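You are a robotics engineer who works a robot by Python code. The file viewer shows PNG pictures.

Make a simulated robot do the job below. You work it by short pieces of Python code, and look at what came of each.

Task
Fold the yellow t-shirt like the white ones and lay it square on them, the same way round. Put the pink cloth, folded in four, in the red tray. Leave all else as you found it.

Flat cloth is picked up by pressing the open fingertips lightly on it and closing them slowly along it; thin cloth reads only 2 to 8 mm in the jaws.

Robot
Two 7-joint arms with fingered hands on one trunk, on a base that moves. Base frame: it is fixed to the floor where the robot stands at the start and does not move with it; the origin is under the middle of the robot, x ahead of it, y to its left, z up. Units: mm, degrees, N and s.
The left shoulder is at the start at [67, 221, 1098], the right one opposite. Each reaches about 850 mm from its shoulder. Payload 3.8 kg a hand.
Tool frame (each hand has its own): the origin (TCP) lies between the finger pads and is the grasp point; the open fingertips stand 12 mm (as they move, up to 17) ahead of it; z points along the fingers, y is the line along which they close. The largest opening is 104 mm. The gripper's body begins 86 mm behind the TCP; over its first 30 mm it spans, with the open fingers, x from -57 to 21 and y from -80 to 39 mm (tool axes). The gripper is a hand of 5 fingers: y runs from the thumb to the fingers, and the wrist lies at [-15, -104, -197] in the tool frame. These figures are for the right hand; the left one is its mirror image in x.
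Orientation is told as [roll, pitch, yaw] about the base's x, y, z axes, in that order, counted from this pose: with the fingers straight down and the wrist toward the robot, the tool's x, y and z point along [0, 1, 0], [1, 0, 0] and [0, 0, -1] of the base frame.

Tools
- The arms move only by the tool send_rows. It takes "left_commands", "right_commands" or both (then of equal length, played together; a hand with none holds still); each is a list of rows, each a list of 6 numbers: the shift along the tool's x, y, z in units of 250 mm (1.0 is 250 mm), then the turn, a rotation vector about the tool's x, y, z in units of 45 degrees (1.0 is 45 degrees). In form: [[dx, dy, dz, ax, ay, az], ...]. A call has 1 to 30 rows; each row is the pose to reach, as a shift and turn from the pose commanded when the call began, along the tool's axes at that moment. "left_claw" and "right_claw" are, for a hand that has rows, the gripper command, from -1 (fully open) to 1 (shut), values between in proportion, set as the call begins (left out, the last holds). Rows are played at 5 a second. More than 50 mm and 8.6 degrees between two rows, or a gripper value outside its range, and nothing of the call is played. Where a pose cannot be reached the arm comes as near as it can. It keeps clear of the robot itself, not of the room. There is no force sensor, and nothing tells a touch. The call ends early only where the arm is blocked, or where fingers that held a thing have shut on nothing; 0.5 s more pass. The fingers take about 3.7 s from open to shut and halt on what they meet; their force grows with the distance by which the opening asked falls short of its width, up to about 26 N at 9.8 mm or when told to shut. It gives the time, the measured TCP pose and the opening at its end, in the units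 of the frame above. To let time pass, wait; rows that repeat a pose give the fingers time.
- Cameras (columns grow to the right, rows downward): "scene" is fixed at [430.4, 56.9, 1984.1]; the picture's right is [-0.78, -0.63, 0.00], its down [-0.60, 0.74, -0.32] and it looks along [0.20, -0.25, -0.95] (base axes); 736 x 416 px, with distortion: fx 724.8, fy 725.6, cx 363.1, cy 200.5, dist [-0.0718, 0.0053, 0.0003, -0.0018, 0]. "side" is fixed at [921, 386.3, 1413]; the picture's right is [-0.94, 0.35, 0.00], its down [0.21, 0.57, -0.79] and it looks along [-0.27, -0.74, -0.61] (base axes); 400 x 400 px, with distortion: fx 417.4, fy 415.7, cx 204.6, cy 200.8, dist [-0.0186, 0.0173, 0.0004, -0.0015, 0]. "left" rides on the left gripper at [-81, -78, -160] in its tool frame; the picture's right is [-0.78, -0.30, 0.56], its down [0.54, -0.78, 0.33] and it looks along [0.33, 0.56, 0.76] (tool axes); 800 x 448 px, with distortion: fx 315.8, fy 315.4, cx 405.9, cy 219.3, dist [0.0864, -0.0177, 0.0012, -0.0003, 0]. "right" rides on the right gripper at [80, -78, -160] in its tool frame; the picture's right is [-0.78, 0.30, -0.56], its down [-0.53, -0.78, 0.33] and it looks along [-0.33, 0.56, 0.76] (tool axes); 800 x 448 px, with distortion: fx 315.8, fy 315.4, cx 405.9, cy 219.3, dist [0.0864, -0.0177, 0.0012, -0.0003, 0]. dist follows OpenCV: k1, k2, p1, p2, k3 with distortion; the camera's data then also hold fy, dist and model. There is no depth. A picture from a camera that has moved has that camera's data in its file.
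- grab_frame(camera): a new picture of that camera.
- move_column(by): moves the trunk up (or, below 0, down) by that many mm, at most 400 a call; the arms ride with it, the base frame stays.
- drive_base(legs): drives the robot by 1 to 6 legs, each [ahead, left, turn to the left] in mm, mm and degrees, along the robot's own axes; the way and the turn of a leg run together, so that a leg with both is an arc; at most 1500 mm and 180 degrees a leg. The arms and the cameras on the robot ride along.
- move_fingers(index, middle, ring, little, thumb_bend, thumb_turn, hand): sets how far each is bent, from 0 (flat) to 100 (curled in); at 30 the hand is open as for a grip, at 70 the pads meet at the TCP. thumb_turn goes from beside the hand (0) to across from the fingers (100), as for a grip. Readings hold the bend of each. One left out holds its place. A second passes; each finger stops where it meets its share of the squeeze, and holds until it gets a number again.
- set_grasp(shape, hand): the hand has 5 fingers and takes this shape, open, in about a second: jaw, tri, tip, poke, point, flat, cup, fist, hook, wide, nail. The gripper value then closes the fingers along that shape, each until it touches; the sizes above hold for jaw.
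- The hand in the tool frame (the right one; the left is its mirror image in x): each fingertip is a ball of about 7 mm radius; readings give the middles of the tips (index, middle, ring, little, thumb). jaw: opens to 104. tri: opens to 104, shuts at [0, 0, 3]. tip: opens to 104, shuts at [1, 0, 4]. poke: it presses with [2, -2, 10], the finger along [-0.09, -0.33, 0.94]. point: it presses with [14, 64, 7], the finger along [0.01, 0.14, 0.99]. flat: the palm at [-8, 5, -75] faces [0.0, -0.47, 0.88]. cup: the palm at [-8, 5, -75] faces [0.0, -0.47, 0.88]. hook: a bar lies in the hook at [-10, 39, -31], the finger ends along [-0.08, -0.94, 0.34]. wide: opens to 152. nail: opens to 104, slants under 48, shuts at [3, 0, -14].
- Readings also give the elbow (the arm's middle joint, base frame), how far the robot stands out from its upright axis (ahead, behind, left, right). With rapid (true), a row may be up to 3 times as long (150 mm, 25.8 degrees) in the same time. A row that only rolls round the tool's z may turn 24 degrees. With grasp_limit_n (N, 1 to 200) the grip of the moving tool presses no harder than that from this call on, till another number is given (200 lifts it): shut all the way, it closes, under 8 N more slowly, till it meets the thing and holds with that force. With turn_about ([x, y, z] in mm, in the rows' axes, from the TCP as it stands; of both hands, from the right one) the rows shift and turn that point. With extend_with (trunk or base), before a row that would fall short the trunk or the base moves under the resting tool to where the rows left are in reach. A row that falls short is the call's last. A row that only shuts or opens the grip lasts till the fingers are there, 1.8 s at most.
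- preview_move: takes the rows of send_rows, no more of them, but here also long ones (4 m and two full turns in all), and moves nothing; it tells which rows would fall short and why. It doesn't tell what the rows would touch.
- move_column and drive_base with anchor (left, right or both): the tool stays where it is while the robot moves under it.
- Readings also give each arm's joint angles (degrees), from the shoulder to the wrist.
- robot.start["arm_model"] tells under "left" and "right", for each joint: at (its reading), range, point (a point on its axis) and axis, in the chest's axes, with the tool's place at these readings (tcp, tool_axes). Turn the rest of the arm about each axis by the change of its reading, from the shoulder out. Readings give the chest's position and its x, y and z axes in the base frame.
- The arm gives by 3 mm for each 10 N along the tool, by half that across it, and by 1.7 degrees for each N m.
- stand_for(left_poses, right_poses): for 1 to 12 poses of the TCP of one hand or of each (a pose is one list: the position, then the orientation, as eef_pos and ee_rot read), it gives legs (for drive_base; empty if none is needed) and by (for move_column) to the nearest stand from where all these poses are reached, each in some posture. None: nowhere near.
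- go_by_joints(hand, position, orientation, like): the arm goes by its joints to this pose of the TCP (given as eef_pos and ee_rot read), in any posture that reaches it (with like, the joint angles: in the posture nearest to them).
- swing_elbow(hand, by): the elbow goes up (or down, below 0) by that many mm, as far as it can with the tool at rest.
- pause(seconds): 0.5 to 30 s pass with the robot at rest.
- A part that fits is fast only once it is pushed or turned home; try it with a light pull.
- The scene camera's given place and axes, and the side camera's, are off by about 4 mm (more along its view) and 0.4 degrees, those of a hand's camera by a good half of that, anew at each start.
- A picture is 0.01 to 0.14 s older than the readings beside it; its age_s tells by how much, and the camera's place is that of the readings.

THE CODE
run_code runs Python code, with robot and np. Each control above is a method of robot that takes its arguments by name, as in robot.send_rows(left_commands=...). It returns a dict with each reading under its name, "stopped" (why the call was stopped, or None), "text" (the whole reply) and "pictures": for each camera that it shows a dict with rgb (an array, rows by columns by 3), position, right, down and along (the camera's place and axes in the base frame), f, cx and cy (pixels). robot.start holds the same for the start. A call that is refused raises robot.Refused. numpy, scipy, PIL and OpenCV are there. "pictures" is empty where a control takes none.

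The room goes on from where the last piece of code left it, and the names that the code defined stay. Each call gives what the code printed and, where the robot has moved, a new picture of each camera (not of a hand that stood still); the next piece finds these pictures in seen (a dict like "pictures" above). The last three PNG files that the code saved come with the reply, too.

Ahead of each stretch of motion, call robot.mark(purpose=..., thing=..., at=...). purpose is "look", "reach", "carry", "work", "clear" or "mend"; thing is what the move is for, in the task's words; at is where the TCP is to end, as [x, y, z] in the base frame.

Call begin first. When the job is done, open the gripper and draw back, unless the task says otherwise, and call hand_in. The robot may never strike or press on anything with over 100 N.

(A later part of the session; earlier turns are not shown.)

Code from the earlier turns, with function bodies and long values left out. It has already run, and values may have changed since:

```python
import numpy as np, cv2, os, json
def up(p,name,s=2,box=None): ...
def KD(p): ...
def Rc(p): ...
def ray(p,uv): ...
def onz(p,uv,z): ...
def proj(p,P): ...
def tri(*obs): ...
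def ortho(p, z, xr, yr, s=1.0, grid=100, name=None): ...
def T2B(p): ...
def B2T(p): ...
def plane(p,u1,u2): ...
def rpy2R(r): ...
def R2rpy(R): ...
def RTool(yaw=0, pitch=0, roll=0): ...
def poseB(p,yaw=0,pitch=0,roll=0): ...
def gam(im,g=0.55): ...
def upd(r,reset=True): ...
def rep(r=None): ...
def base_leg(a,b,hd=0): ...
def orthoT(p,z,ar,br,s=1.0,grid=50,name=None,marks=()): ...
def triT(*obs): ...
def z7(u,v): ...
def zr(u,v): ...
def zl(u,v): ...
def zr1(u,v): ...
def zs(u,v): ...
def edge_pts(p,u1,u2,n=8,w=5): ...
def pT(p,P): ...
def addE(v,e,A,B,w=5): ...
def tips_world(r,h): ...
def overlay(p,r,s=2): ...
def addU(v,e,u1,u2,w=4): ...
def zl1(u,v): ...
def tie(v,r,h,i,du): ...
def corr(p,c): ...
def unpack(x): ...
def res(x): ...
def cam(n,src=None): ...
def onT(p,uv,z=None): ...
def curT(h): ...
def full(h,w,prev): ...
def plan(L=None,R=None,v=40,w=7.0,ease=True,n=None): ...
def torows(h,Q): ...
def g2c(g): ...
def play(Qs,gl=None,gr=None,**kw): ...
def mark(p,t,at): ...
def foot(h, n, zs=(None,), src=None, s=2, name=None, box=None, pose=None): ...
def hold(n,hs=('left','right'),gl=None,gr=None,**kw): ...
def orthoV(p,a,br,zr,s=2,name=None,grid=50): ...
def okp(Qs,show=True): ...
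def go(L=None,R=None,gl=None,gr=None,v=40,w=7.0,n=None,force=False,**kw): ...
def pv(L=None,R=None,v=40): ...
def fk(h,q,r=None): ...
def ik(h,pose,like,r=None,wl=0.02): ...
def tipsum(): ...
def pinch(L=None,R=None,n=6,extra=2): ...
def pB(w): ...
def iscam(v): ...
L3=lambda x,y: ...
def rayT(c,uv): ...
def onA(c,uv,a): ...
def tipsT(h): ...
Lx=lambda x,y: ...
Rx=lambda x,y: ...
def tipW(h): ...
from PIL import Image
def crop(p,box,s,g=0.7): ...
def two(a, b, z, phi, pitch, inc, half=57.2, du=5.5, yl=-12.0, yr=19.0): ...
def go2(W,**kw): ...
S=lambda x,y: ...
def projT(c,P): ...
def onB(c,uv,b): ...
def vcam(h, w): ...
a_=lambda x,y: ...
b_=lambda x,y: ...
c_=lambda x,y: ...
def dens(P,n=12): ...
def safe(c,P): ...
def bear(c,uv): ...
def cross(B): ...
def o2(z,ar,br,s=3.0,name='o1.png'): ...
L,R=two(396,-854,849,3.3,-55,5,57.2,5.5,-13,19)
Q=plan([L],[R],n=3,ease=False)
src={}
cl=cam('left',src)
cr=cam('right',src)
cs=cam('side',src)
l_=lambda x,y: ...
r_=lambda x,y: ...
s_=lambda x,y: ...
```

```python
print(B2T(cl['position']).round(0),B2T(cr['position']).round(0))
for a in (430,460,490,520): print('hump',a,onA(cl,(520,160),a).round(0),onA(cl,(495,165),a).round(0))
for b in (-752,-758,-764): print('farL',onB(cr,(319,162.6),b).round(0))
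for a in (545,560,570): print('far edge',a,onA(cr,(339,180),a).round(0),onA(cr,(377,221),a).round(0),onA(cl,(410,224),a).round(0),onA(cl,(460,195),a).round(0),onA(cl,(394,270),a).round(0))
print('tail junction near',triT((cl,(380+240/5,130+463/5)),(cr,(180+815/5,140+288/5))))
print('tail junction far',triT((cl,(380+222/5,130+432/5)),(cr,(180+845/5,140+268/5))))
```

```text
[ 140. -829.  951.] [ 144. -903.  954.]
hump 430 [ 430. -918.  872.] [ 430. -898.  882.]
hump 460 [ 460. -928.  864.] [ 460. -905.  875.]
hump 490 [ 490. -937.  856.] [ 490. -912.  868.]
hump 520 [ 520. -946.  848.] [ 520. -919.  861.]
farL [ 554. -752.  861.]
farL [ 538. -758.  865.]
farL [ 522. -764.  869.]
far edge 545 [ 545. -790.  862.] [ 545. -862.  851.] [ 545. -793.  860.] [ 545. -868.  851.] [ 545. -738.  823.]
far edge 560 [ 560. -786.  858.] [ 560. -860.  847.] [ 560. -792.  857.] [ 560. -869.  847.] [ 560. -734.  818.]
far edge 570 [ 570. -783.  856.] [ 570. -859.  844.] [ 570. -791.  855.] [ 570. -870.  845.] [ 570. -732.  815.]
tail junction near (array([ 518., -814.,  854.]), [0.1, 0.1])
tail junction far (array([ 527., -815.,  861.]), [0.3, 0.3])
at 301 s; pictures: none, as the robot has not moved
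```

```python
mark('work','yellow t-shirt, press it flat on the stack',[470,-850,765])
r=robot.set_grasp(shape='flat',hand='left'); upd(r)
r=robot.set_grasp(shape='flat',hand='right'); upd(r)
rep(); print(tipsT('left').round(0)); print(tipsT('right').round(0)); print(tipW('left').round(0)); print(tipW('right').round(0))
src={}
for c in ['side','left','right']:
    src.update(robot.grab_frame(camera=c)['pictures'])
Image.fromarray(np.vstack([src['left']['rgb'],src['right']['rgb']])).save('left.png')
Image.fromarray(crop(src['side'],(0,50,160,210),6,0.8)).save('side.png')
```

```text
t 302.9 stopped None base T [-265. -839.] -0.5 chest [-252. -842. 1148.] trunk [-221.0, 236.0]
  left [ 315.7 -794.   886. ] ypr [-14.8 -42.1  -0.2] gap 96.1 elbow [ -32. -434. 1004.] q [59, 46, -78, 114, -21, -52, 88]
  right [ 327.3 -917.6  885.8] ypr [ 22. -42.  -0.] gap 96.1 elbow [ -119. -1206.   904.] q [25, 32, -34, 111, 0, -31, 36]
[[-12.  96. -24.]
 [ 10. 106. -20.]
 [ 33.  98. -24.]
 [ 55.  76. -36.]
 [-40.  57. -47.]]
[[ 11.  92. -20.]
 [-10. 100. -14.]
 [-33.  93. -19.]
 [-54.  70. -30.]
 [ 45.  55. -47.]]
[[ 366. -820.  968.]
 [ 381. -801.  971.]
 [ 379. -776.  969.]
 [ 361. -749.  964.]
 [ 315. -835.  959.]]
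[[ 375. -887.  962.]
 [ 392. -903.  963.]
 [ 392. -927.  962.]
 [ 377. -956.  955.]
 [ 319. -872.  957.]]
at 303 s; pictures: scene, right, left, side, left.png, side.png
```

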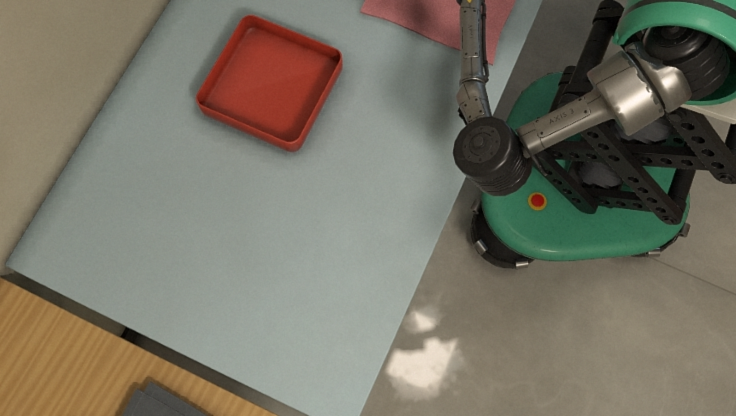

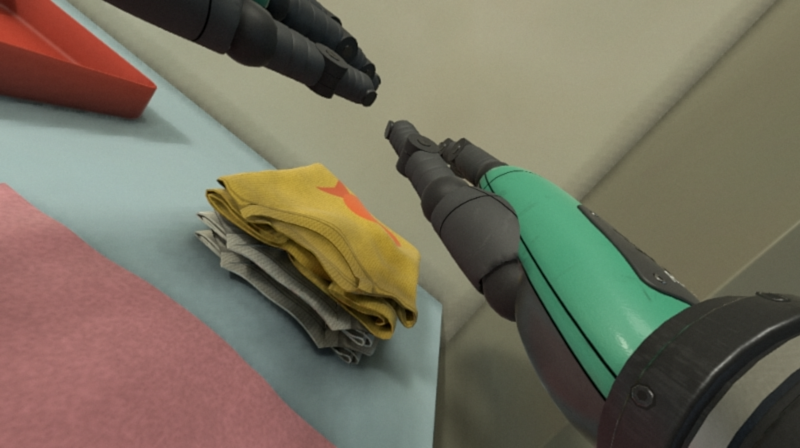

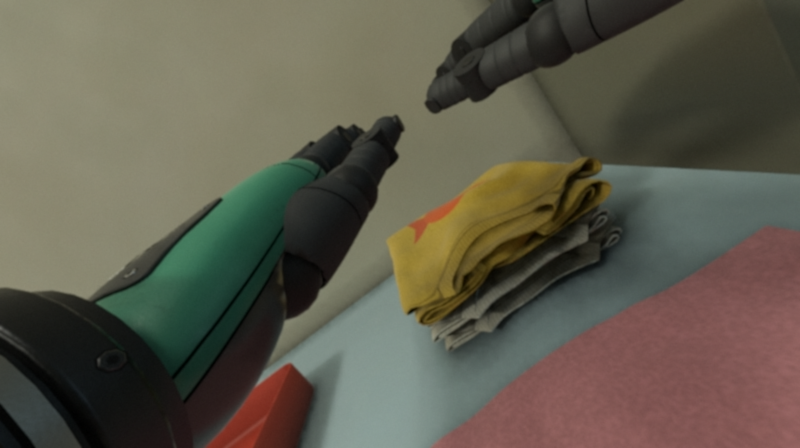

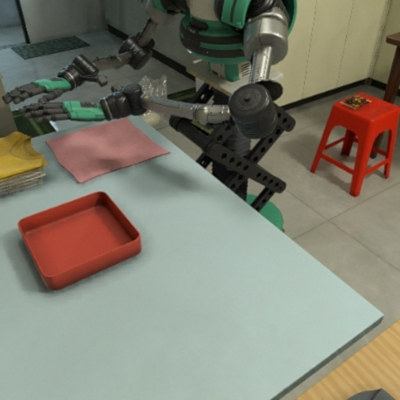

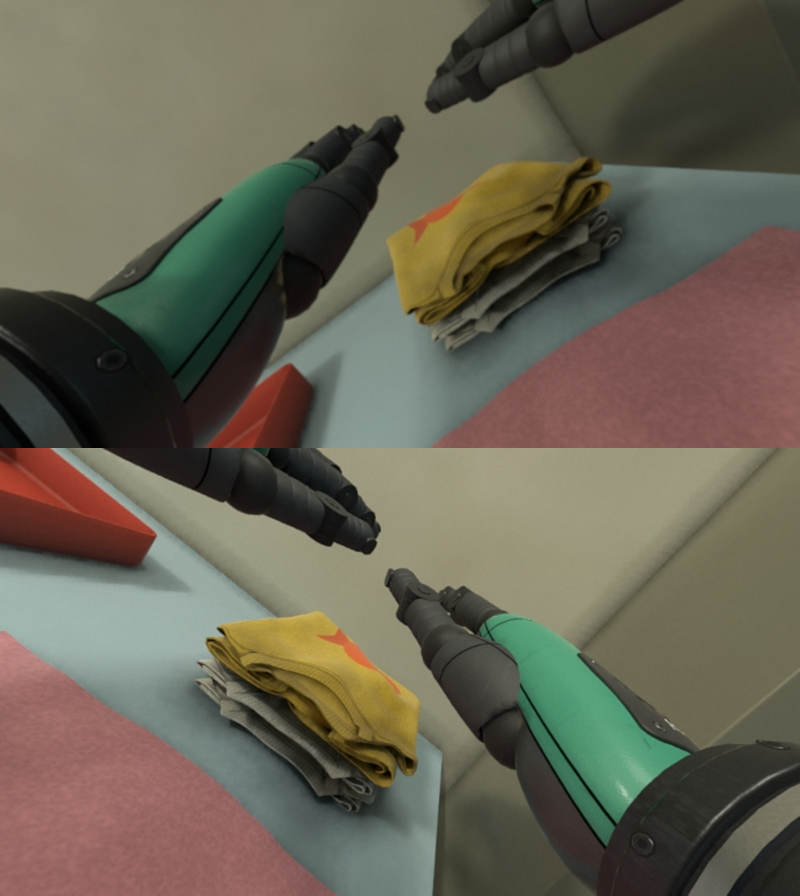

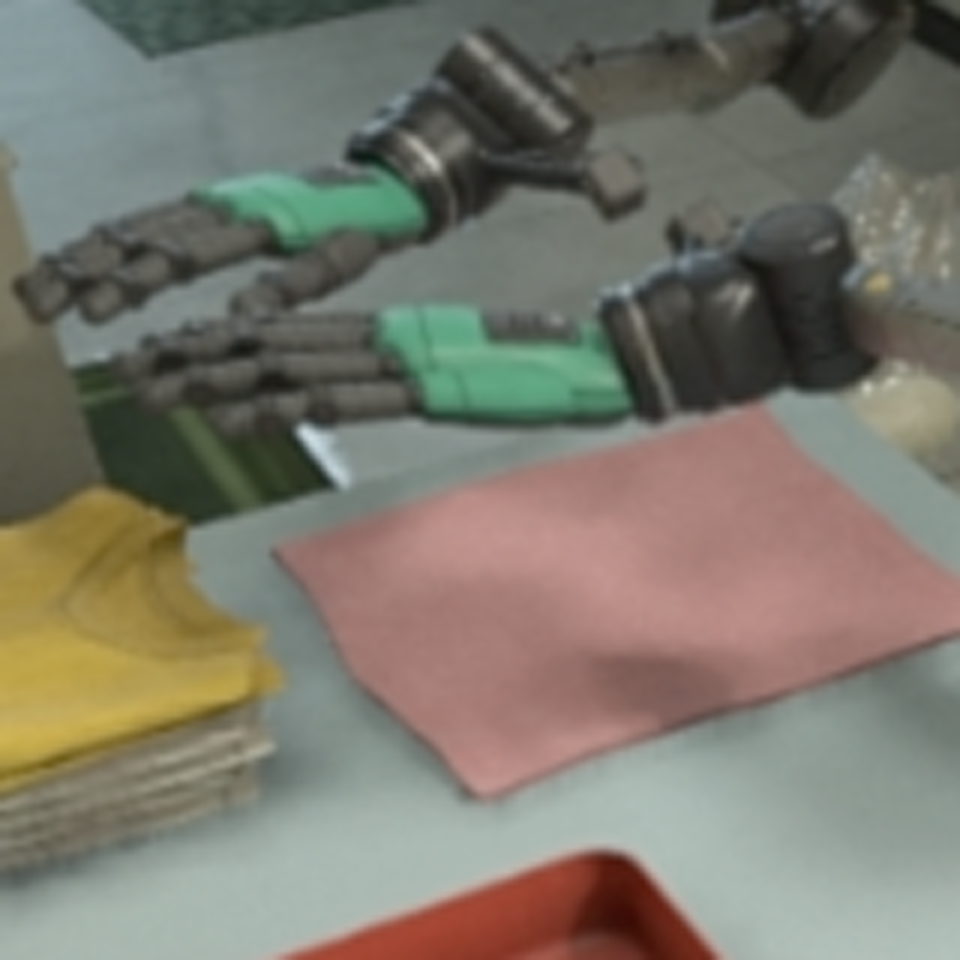

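```python
go([[400,-786,858,-16,-33,0],[481,-782,822,-17,-25,0]],[[406,-916,858,20,-33,0],[485,-913,822,19,-25,0]],v=[30,22])
rep(); print(tipW('left').round(0)); print(tipW('right').round(0))
src={}
for c in ['side','left','right']:
    src.update(robot.grab_frame(camera=c)['pictures'])
Image.fromarray(np.vstack([crop(src['left'],(0,0,800,448),1.5),crop(src['right'],(0,0,800,448),1.5)])).save('left.png')
```

```text
t 305.3 stopped None base T [-265. -839.] -0.5 chest [-252. -842. 1148.] trunk [-221.0, 236.0]
  left [ 480.9 -782.1  822.2] ypr [-17.1 -25.1   0.1] gap 96.1 elbow [  54. -537. 1048.] q [79, 23, -90, 60, 23, -25, 63]
  right [ 484.8 -913.1  821.5] ypr [ 18.8 -25.2  -0.2] gap 0.0 elbow [   20. -1119.   975.] q [59, 15, -48, 58, 27, -30, 18]
[[ 550. -816.  886.]
 [ 567. -798.  884.]
 [ 566. -773.  885.]
 [ 549. -745.  887.]
 [ 499. -830.  889.]]
[[ 554. -876.  884.]
 [ 572. -895.  885.]
 [ 570. -919.  884.]
 [ 553. -948.  887.]
 [ 502. -864.  888.]]
at 305 s; pictures: scene, right, left, side, left.png
```

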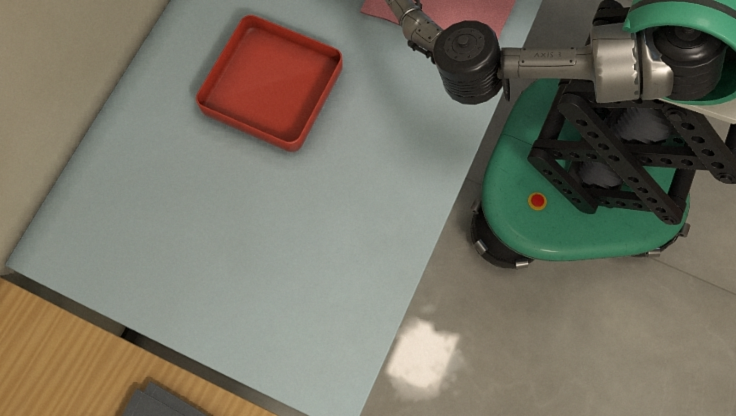

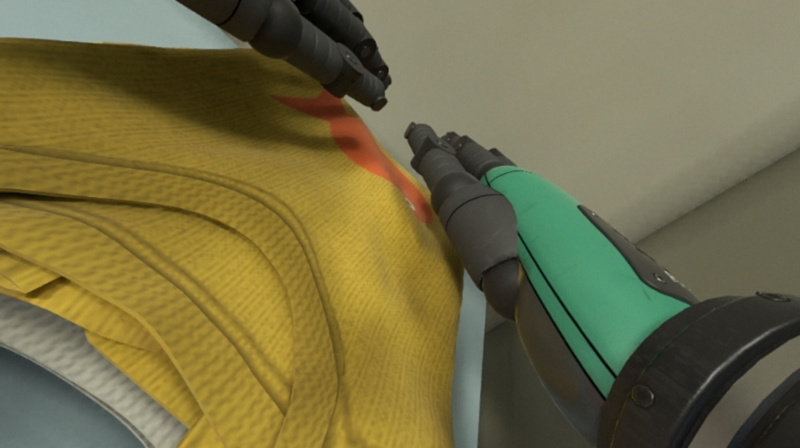

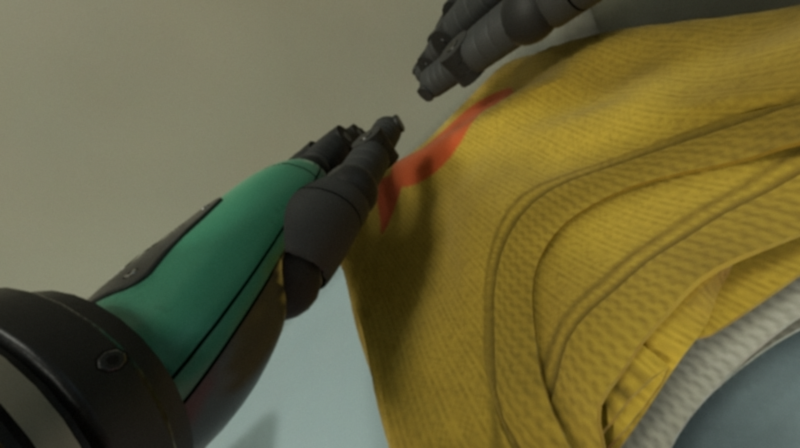

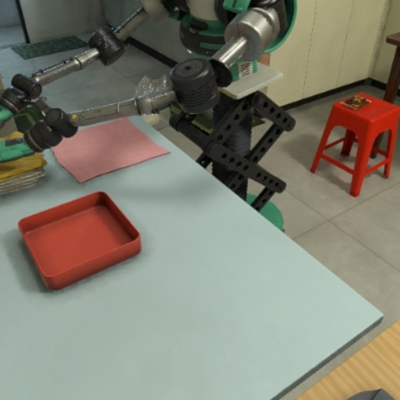

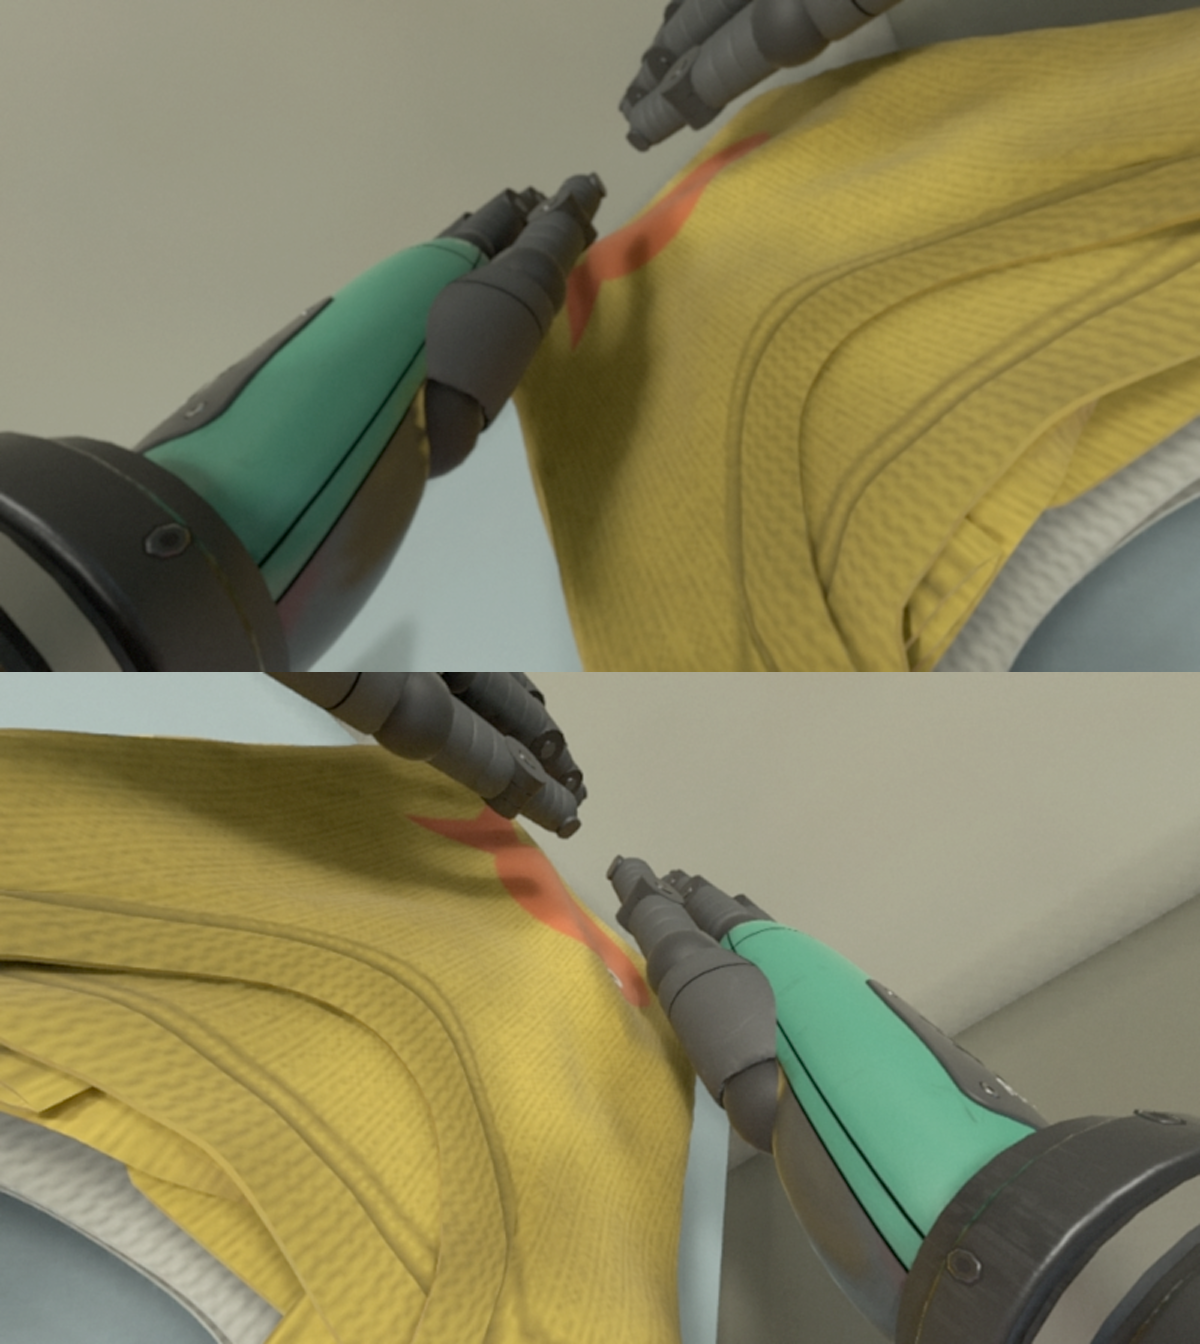

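```python
go([[483,-782,795],[486,-782,774]],[[486,-913,795],[488,-913,774]],v=[10,6])
rep(); tipsum(); print(tipW('left').round(0)); print(tipW('right').round(0))
src={}
for c in ['side','left','right']:
    src.update(robot.grab_frame(camera=c)['pictures'])
Image.fromarray(crop(src['side'],(0,90,110,210),8,0.8)).save('side.png')
```

```text
t 307.4 stopped None base T [-265. -839.] -0.5 chest [-253. -842. 1148.] trunk [-221.0, 236.0]
  left [ 485.8 -782.3  776. ] ypr [-17.1 -25.4   0.1] gap 0.0 elbow [  50. -564. 1022.] q [73, 17, -87, 50, 16, -19, 65]
  right [ 488.1 -913.   775. ] ypr [ 18.9 -25.5  -0.2] gap 0.0 elbow [   22. -1099.   972.] q [59, 11, -49, 47, 28, -21, 16]
   left idx-thumb 54.6 mid-thumb 76.3 dz 2.0 [0.0, 0.0, 0.0, 0.0, 70.0, 0.0]
   right idx-thumb 53.4 mid-thumb 75.8 dz 1.0 [0.0, 0.0, 0.0, 0.0, 70.0, 0.0]
[[ 556. -816.  838.]
 [ 572. -798.  836.]
 [ 571. -773.  837.]
 [ 554. -745.  839.]
 [ 504. -830.  840.]]
[[ 557. -877.  838.]
 [ 575. -895.  837.]
 [ 573. -918.  837.]
 [ 556. -948.  839.]
 [ 505. -864.  840.]]
at 308 s; pictures: scene, right, left, side, side.png
```

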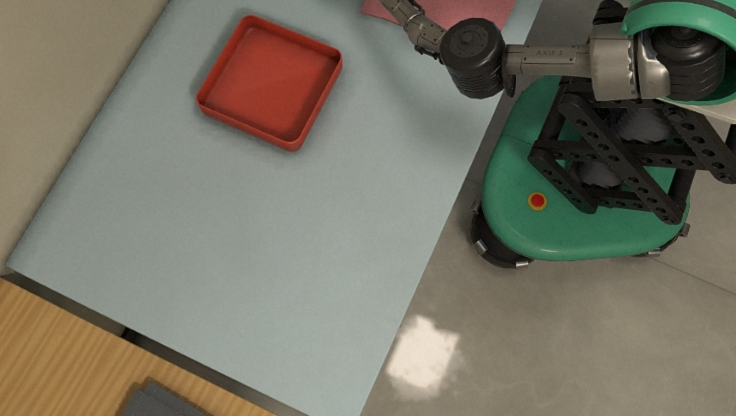

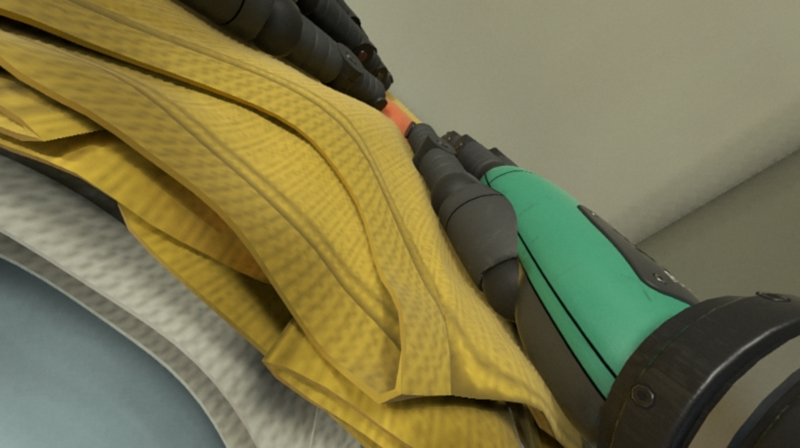

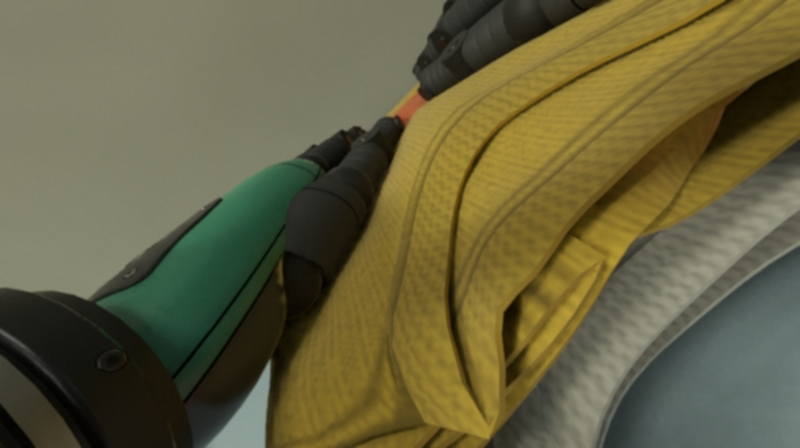

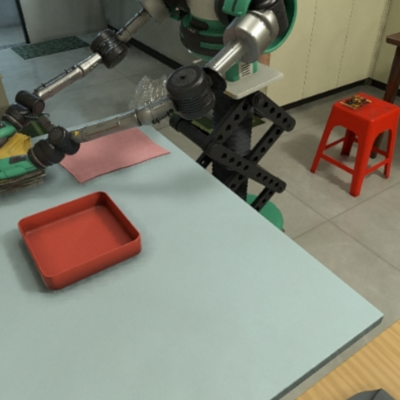

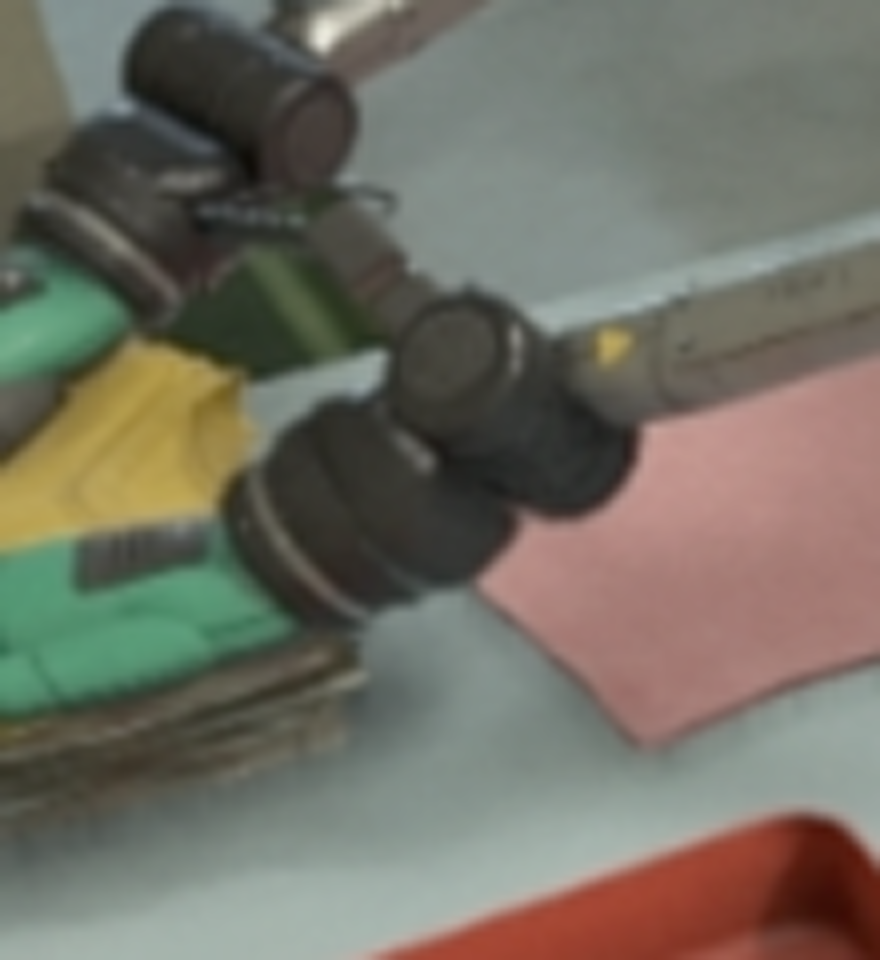

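```python
mark('clear','yellow t-shirt, lift the hands off',[430,-745,900])
go([[486,-782,800],[478,-776,850,-15,-22,0],[420,-740,905,-8,-8,0]],[[488,-913,800],[480,-918,850,17,-22,0],[420,-945,905,8,-8,0]],v=[12,22,28])
r=robot.set_grasp(shape='jaw',hand='left'); upd(r)
r=robot.set_grasp(shape='jaw',hand='right'); upd(r)
rep()
src={}
for c in ['side','left','right']:
    src.update(robot.grab_frame(camera=c)['pictures'])
SV3=src
Image.fromarray(np.vstack([crop(src['left'],(0,0,800,448),1.5,0.8),crop(src['right'],(0,0,800,448),1.5,0.8)])).save('left.png')
Image.fromarray(crop(src['side'],(0,90,110,210),8,0.8)).save('side.png')
o2(848,(320,620),(-1000,-700))
```

```text
t 312.2 stopped None base T [-265. -839.] -0.5 chest [-252. -842. 1148.] trunk [-221.0, 236.0]
  left [ 420.2 -739.8  905. ] ypr [-8.1 -8.   0.1] gap 101.1 elbow [  49. -487. 1118.] q [93, 33, -92, 80, 52, -52, 53]
  right [ 420.  -945.   904.5] ypr [ 8.1 -8.  -0.2] gap 96.5 elbow [   27. -1153.  1001.] q [64, 22, -46, 79, 29, -69, 30]
at 313 s; pictures: scene, right, left, side, left.png, side.png, o1.png
```

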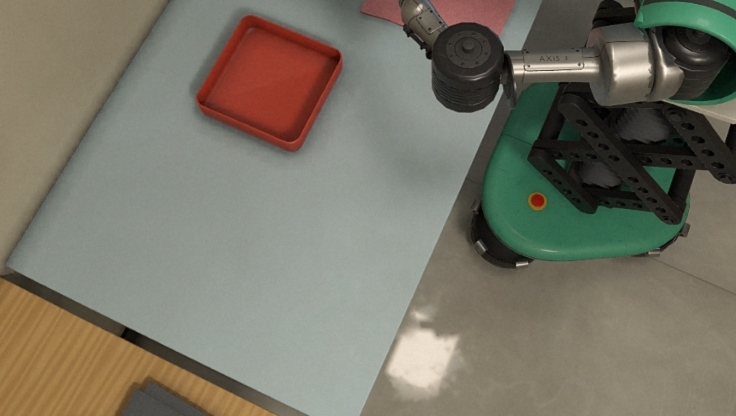

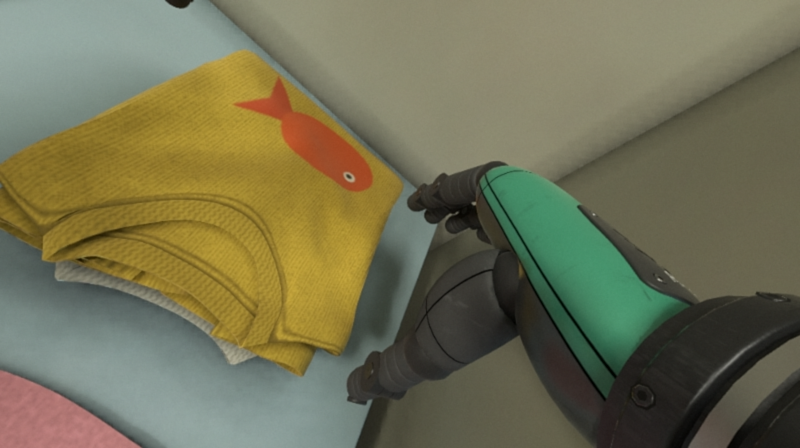

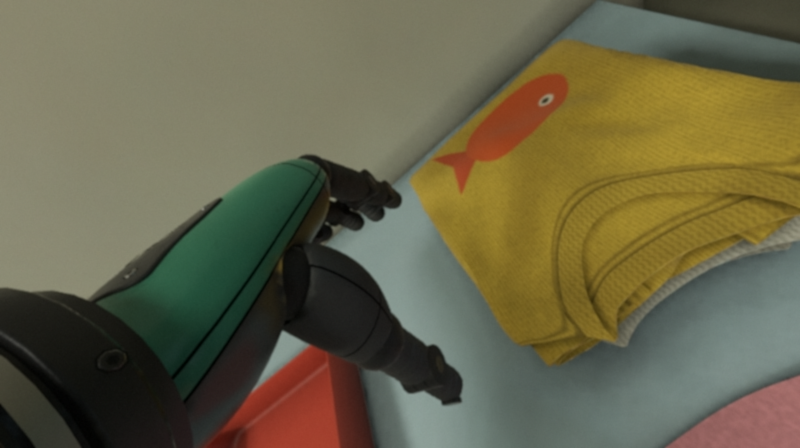

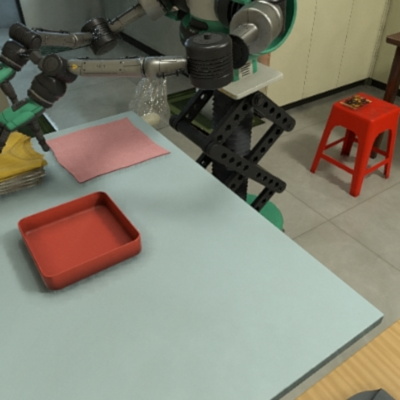

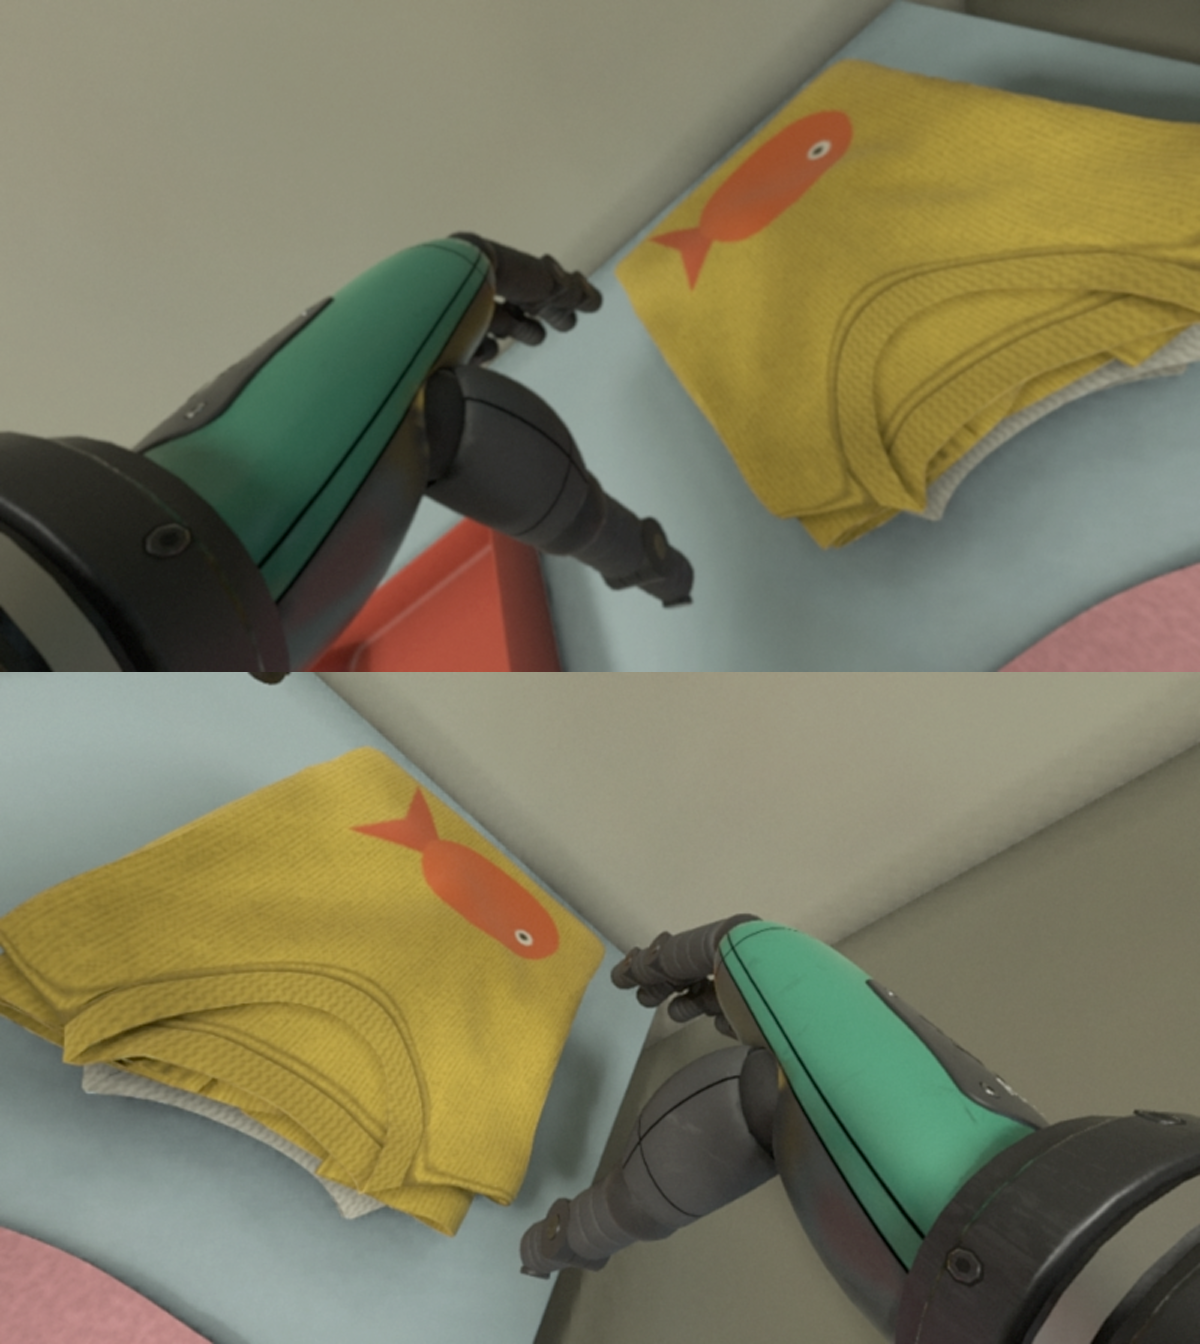

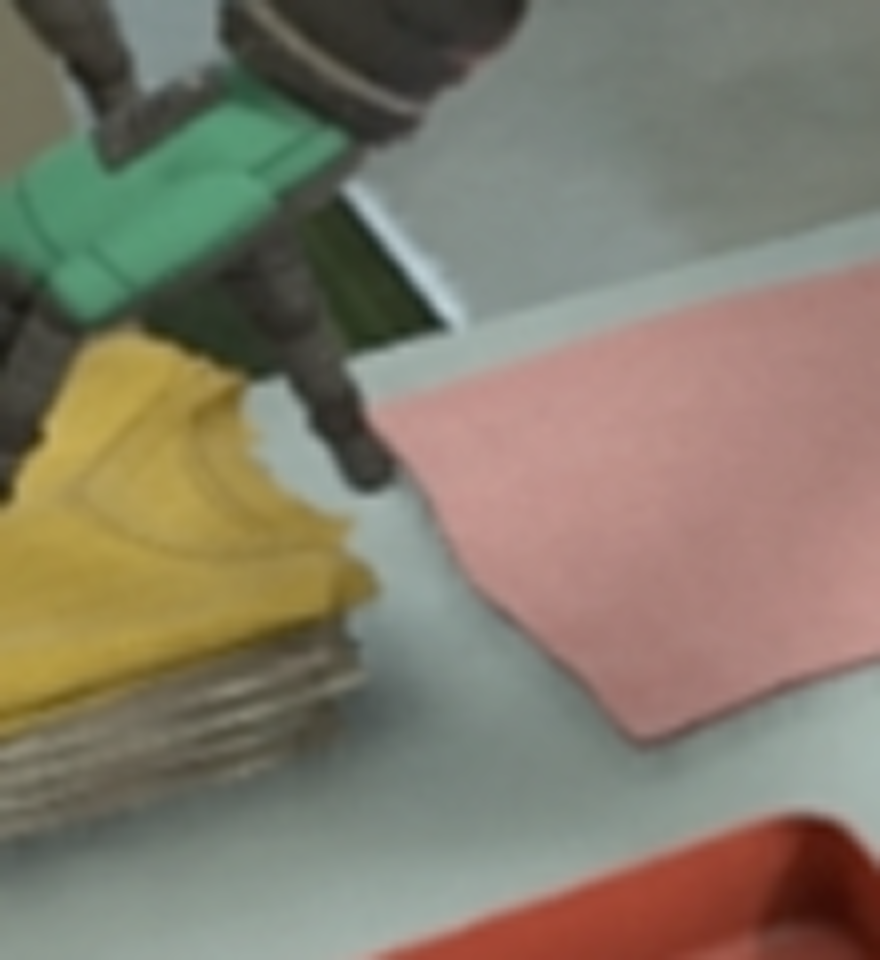

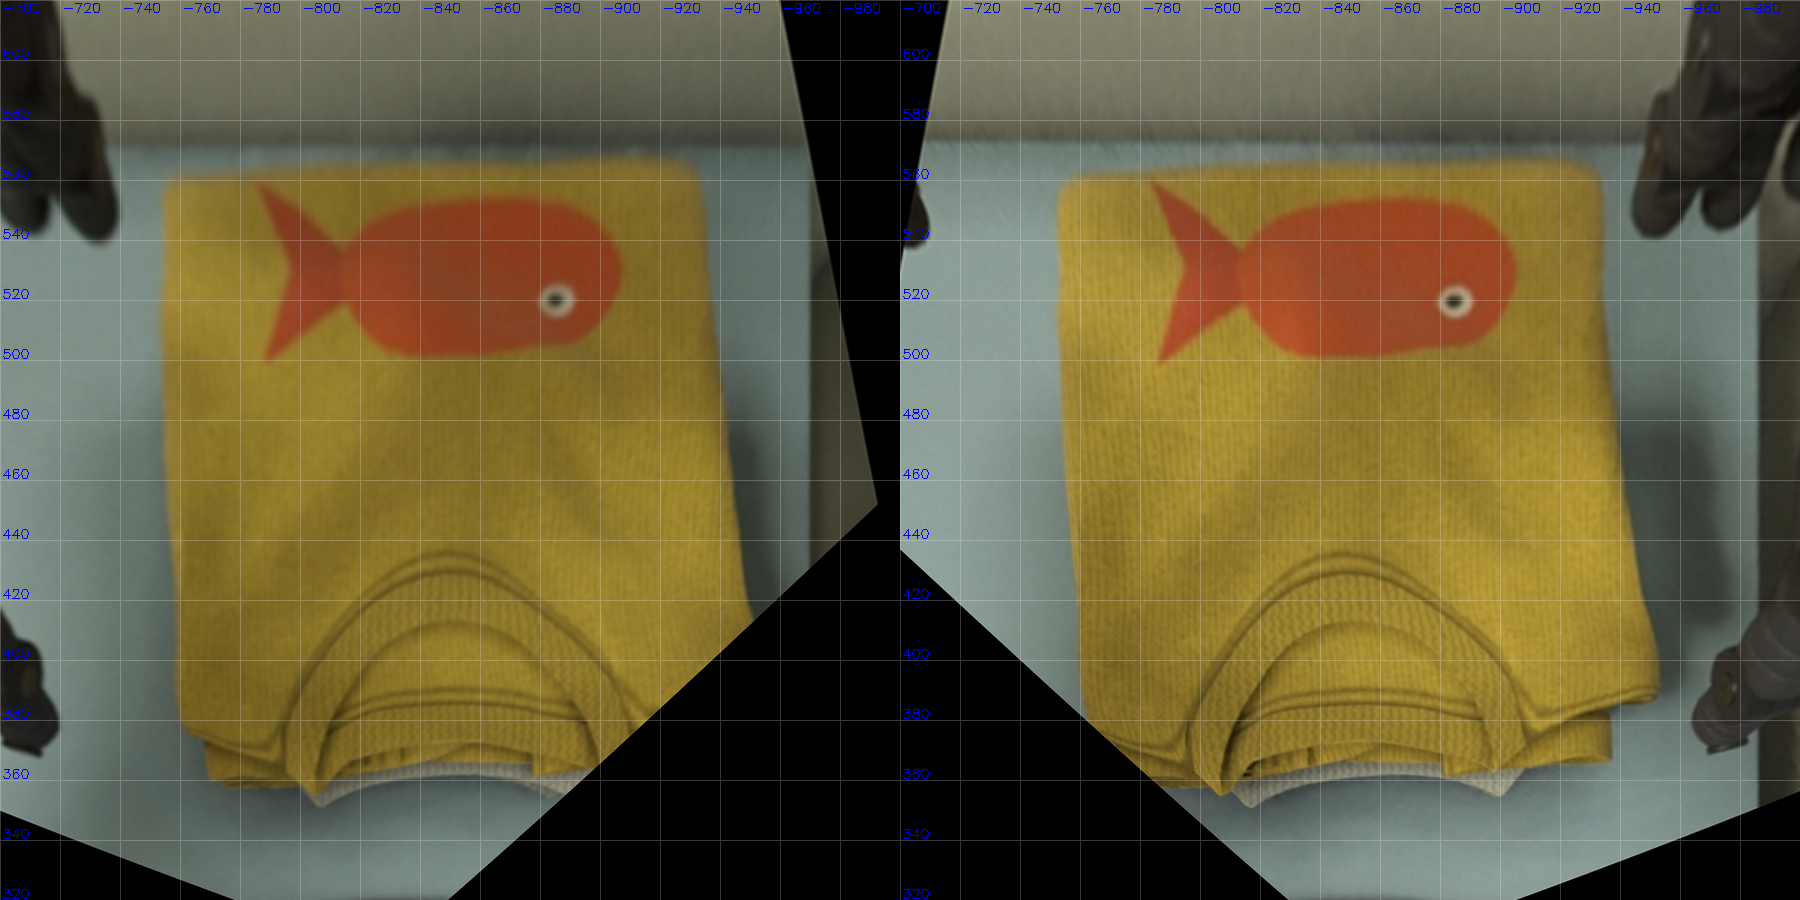

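```python
mark('reach','pink cloth, far corners',[285,-720,792])
r=robot.drive_base(legs=[base_leg(-385,-839)]); upd(r)
rep()
src={}
for c in ['scene','side','left','right']:
    src.update(robot.grab_frame(camera=c)['pictures'])
ii=[]
for n in ['left','right','side','scene']:
    orthoT(cam(n,src),784,(0,380),(-1040,-660),2.0,grid=20,name='o1.png'); ii.append(np.array(Image.open('o1.png').convert('RGB')))
Image.fromarray(np.vstack([np.hstack(ii[:2]),np.hstack(ii[2:])])).save('o1.png')
```

```text
t 315.0 stopped None base T [-387. -846.] 0.0 chest [-371. -842. 1148.] trunk [-220.0, 236.0]
  left [ 300.5 -735.3  904.3] ypr [-7.6 -8.   0.1] gap 101.1 elbow [ -74. -486. 1118.] q [93, 33, -92, 80, 52, -52, 53]
  right [ 302.1 -940.   903.7] ypr [ 8.5 -7.9 -0.1] gap 95.4 elbow [  -90. -1151.  1001.] q [64, 22, -46, 79, 29, -69, 30]
at 316 s; pictures: scene, right, left, side, o1.png
```

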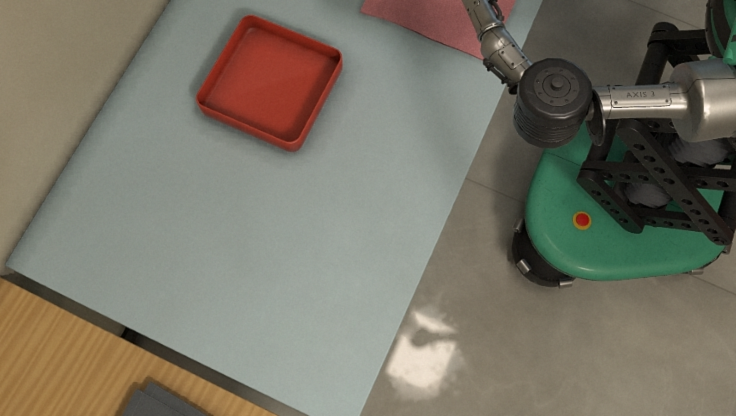

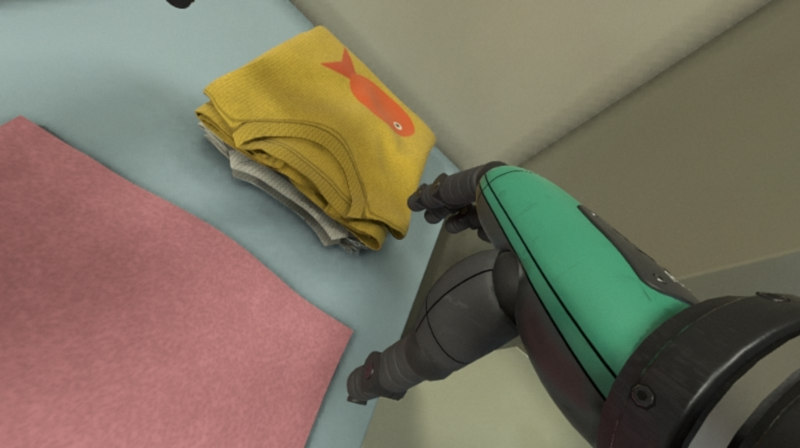

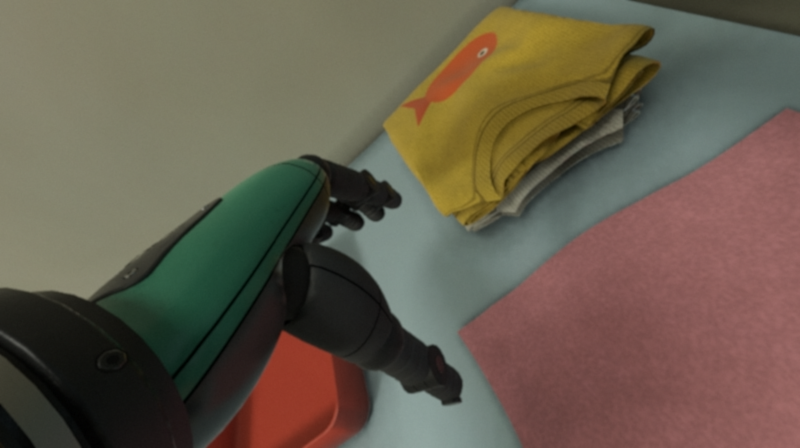

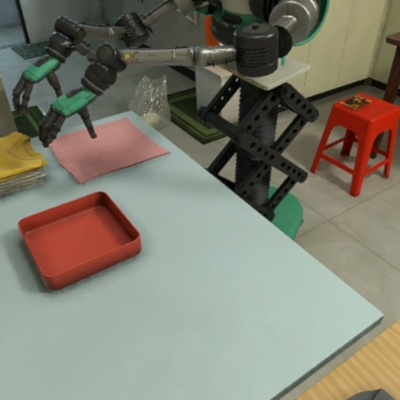

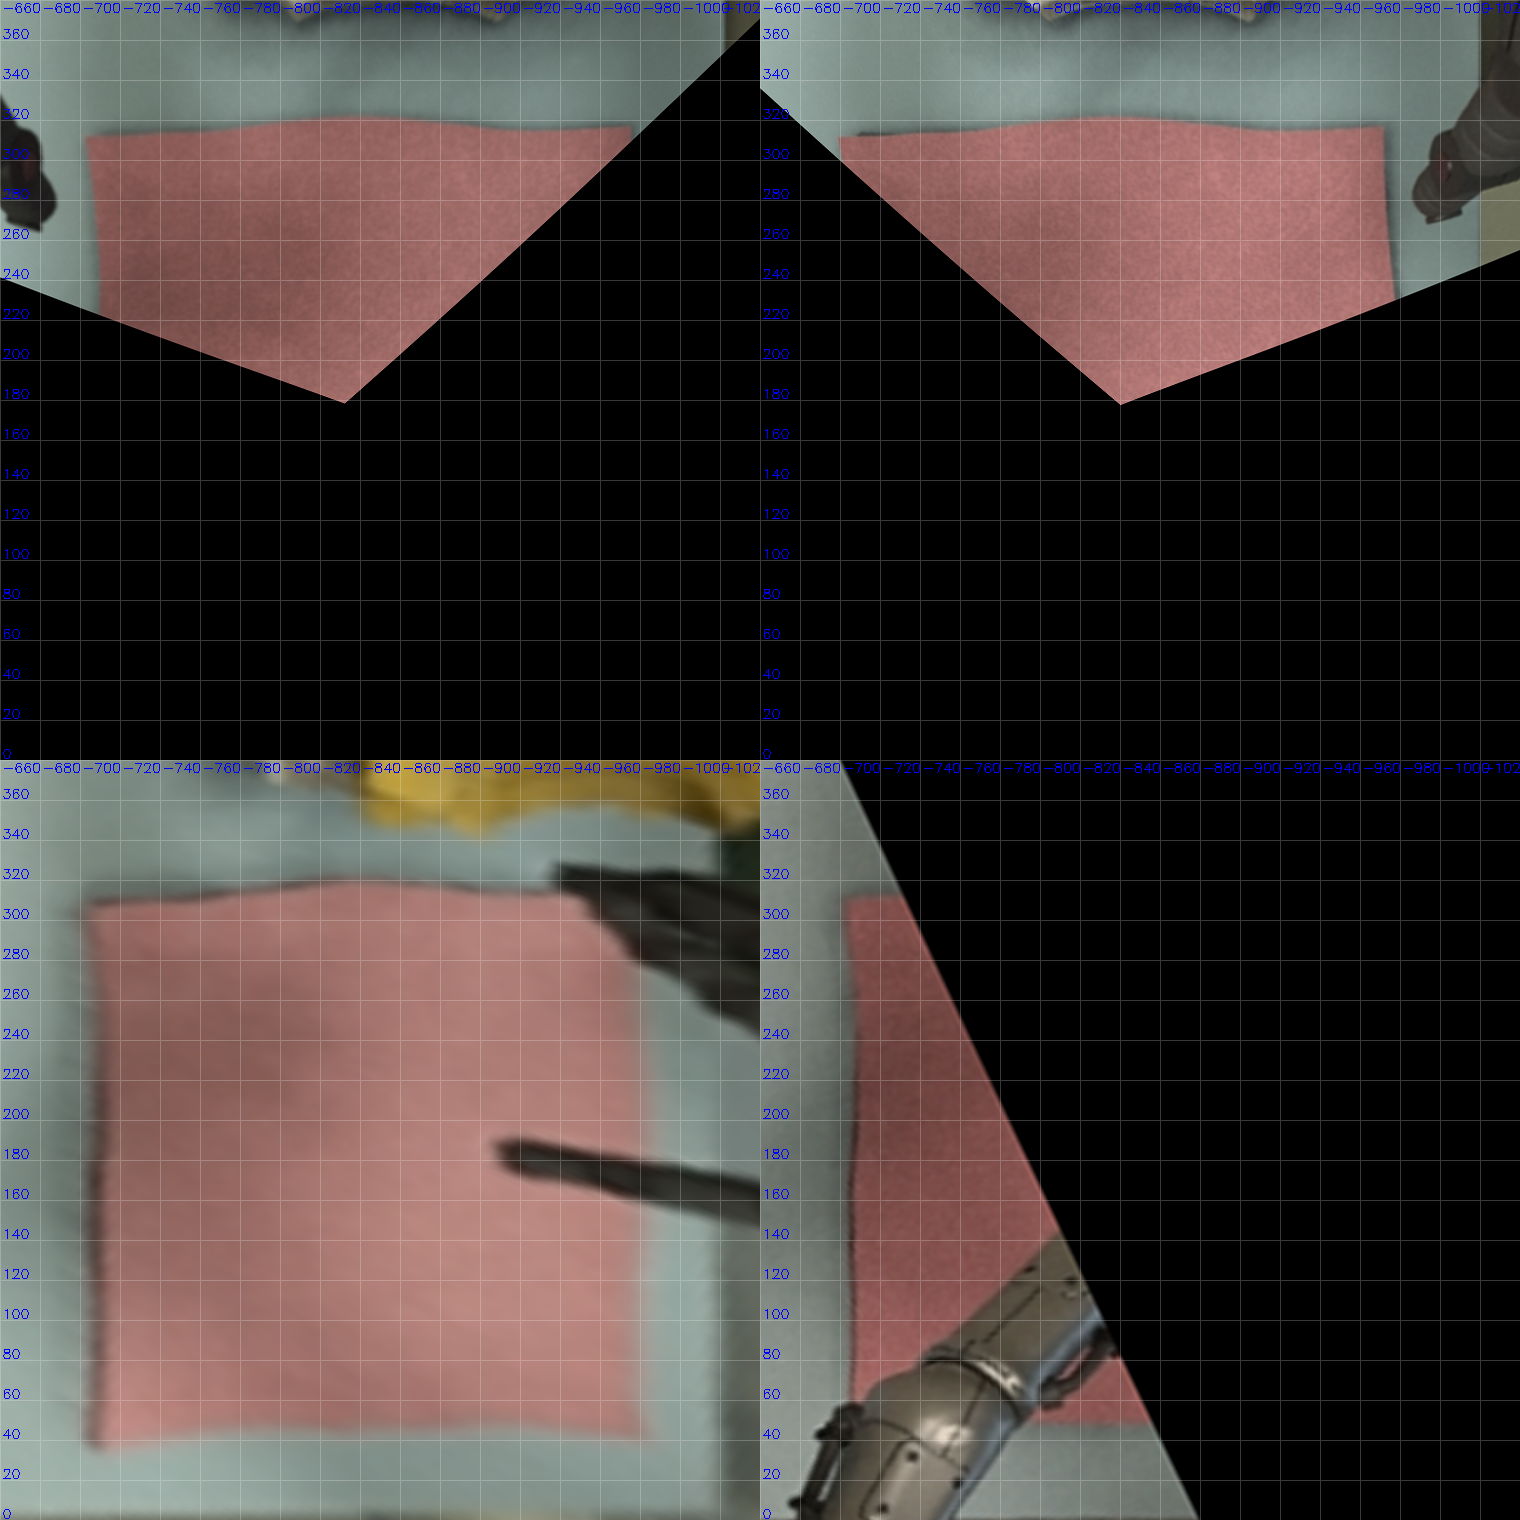

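```python
go([[286,-729,885,-4,-3,0],[289,-728,812,-3,0,0]],[[288,-949,885,4,-3,0],[292,-950,812,3,0,0]],gl=34,gr=34,v=[6,14])
rep(); tipsum()
src={}
for c in ['left','right']:
    src.update(robot.grab_frame(camera=c)['pictures'])
foot('left','left',(784,),src=src,s=2,name='fl.png',box=(250,100,750,448))
foot('right','right',(784,),src=src,s=2,name='fr.png',box=(50,100,550,448))
```

```text
t 320.4 stopped None base T [-387. -846.] 0.0 chest [-371. -842. 1148.] trunk [-220.0, 236.0]
  left [ 288.4 -728.5  813.2] ypr [-3.1 -0.2 -0.1] gap 34.6 elbow [ -68. -508. 1085.] q [87, 28, -94, 71, 53, -51, 54]
  right [ 291.3 -950.6  812.3] ypr [3.1 0.  0. ] gap 35.0 elbow [  -97. -1134.   981.] q [60, 18, -48, 69, 26, -67, 33]
   left idx-thumb 50.1 mid-thumb 50.8 dz 1.2 [57.0, 57.0, 57.0, 57.0, 56.0, 100.0]
   right idx-thumb 49.4 mid-thumb 50.4 dz 0.3 [57.0, 57.0, 57.0, 57.0, 56.0, 100.0]
at 320 s; pictures: scene, right, left, side, fl.png, fr.png
```

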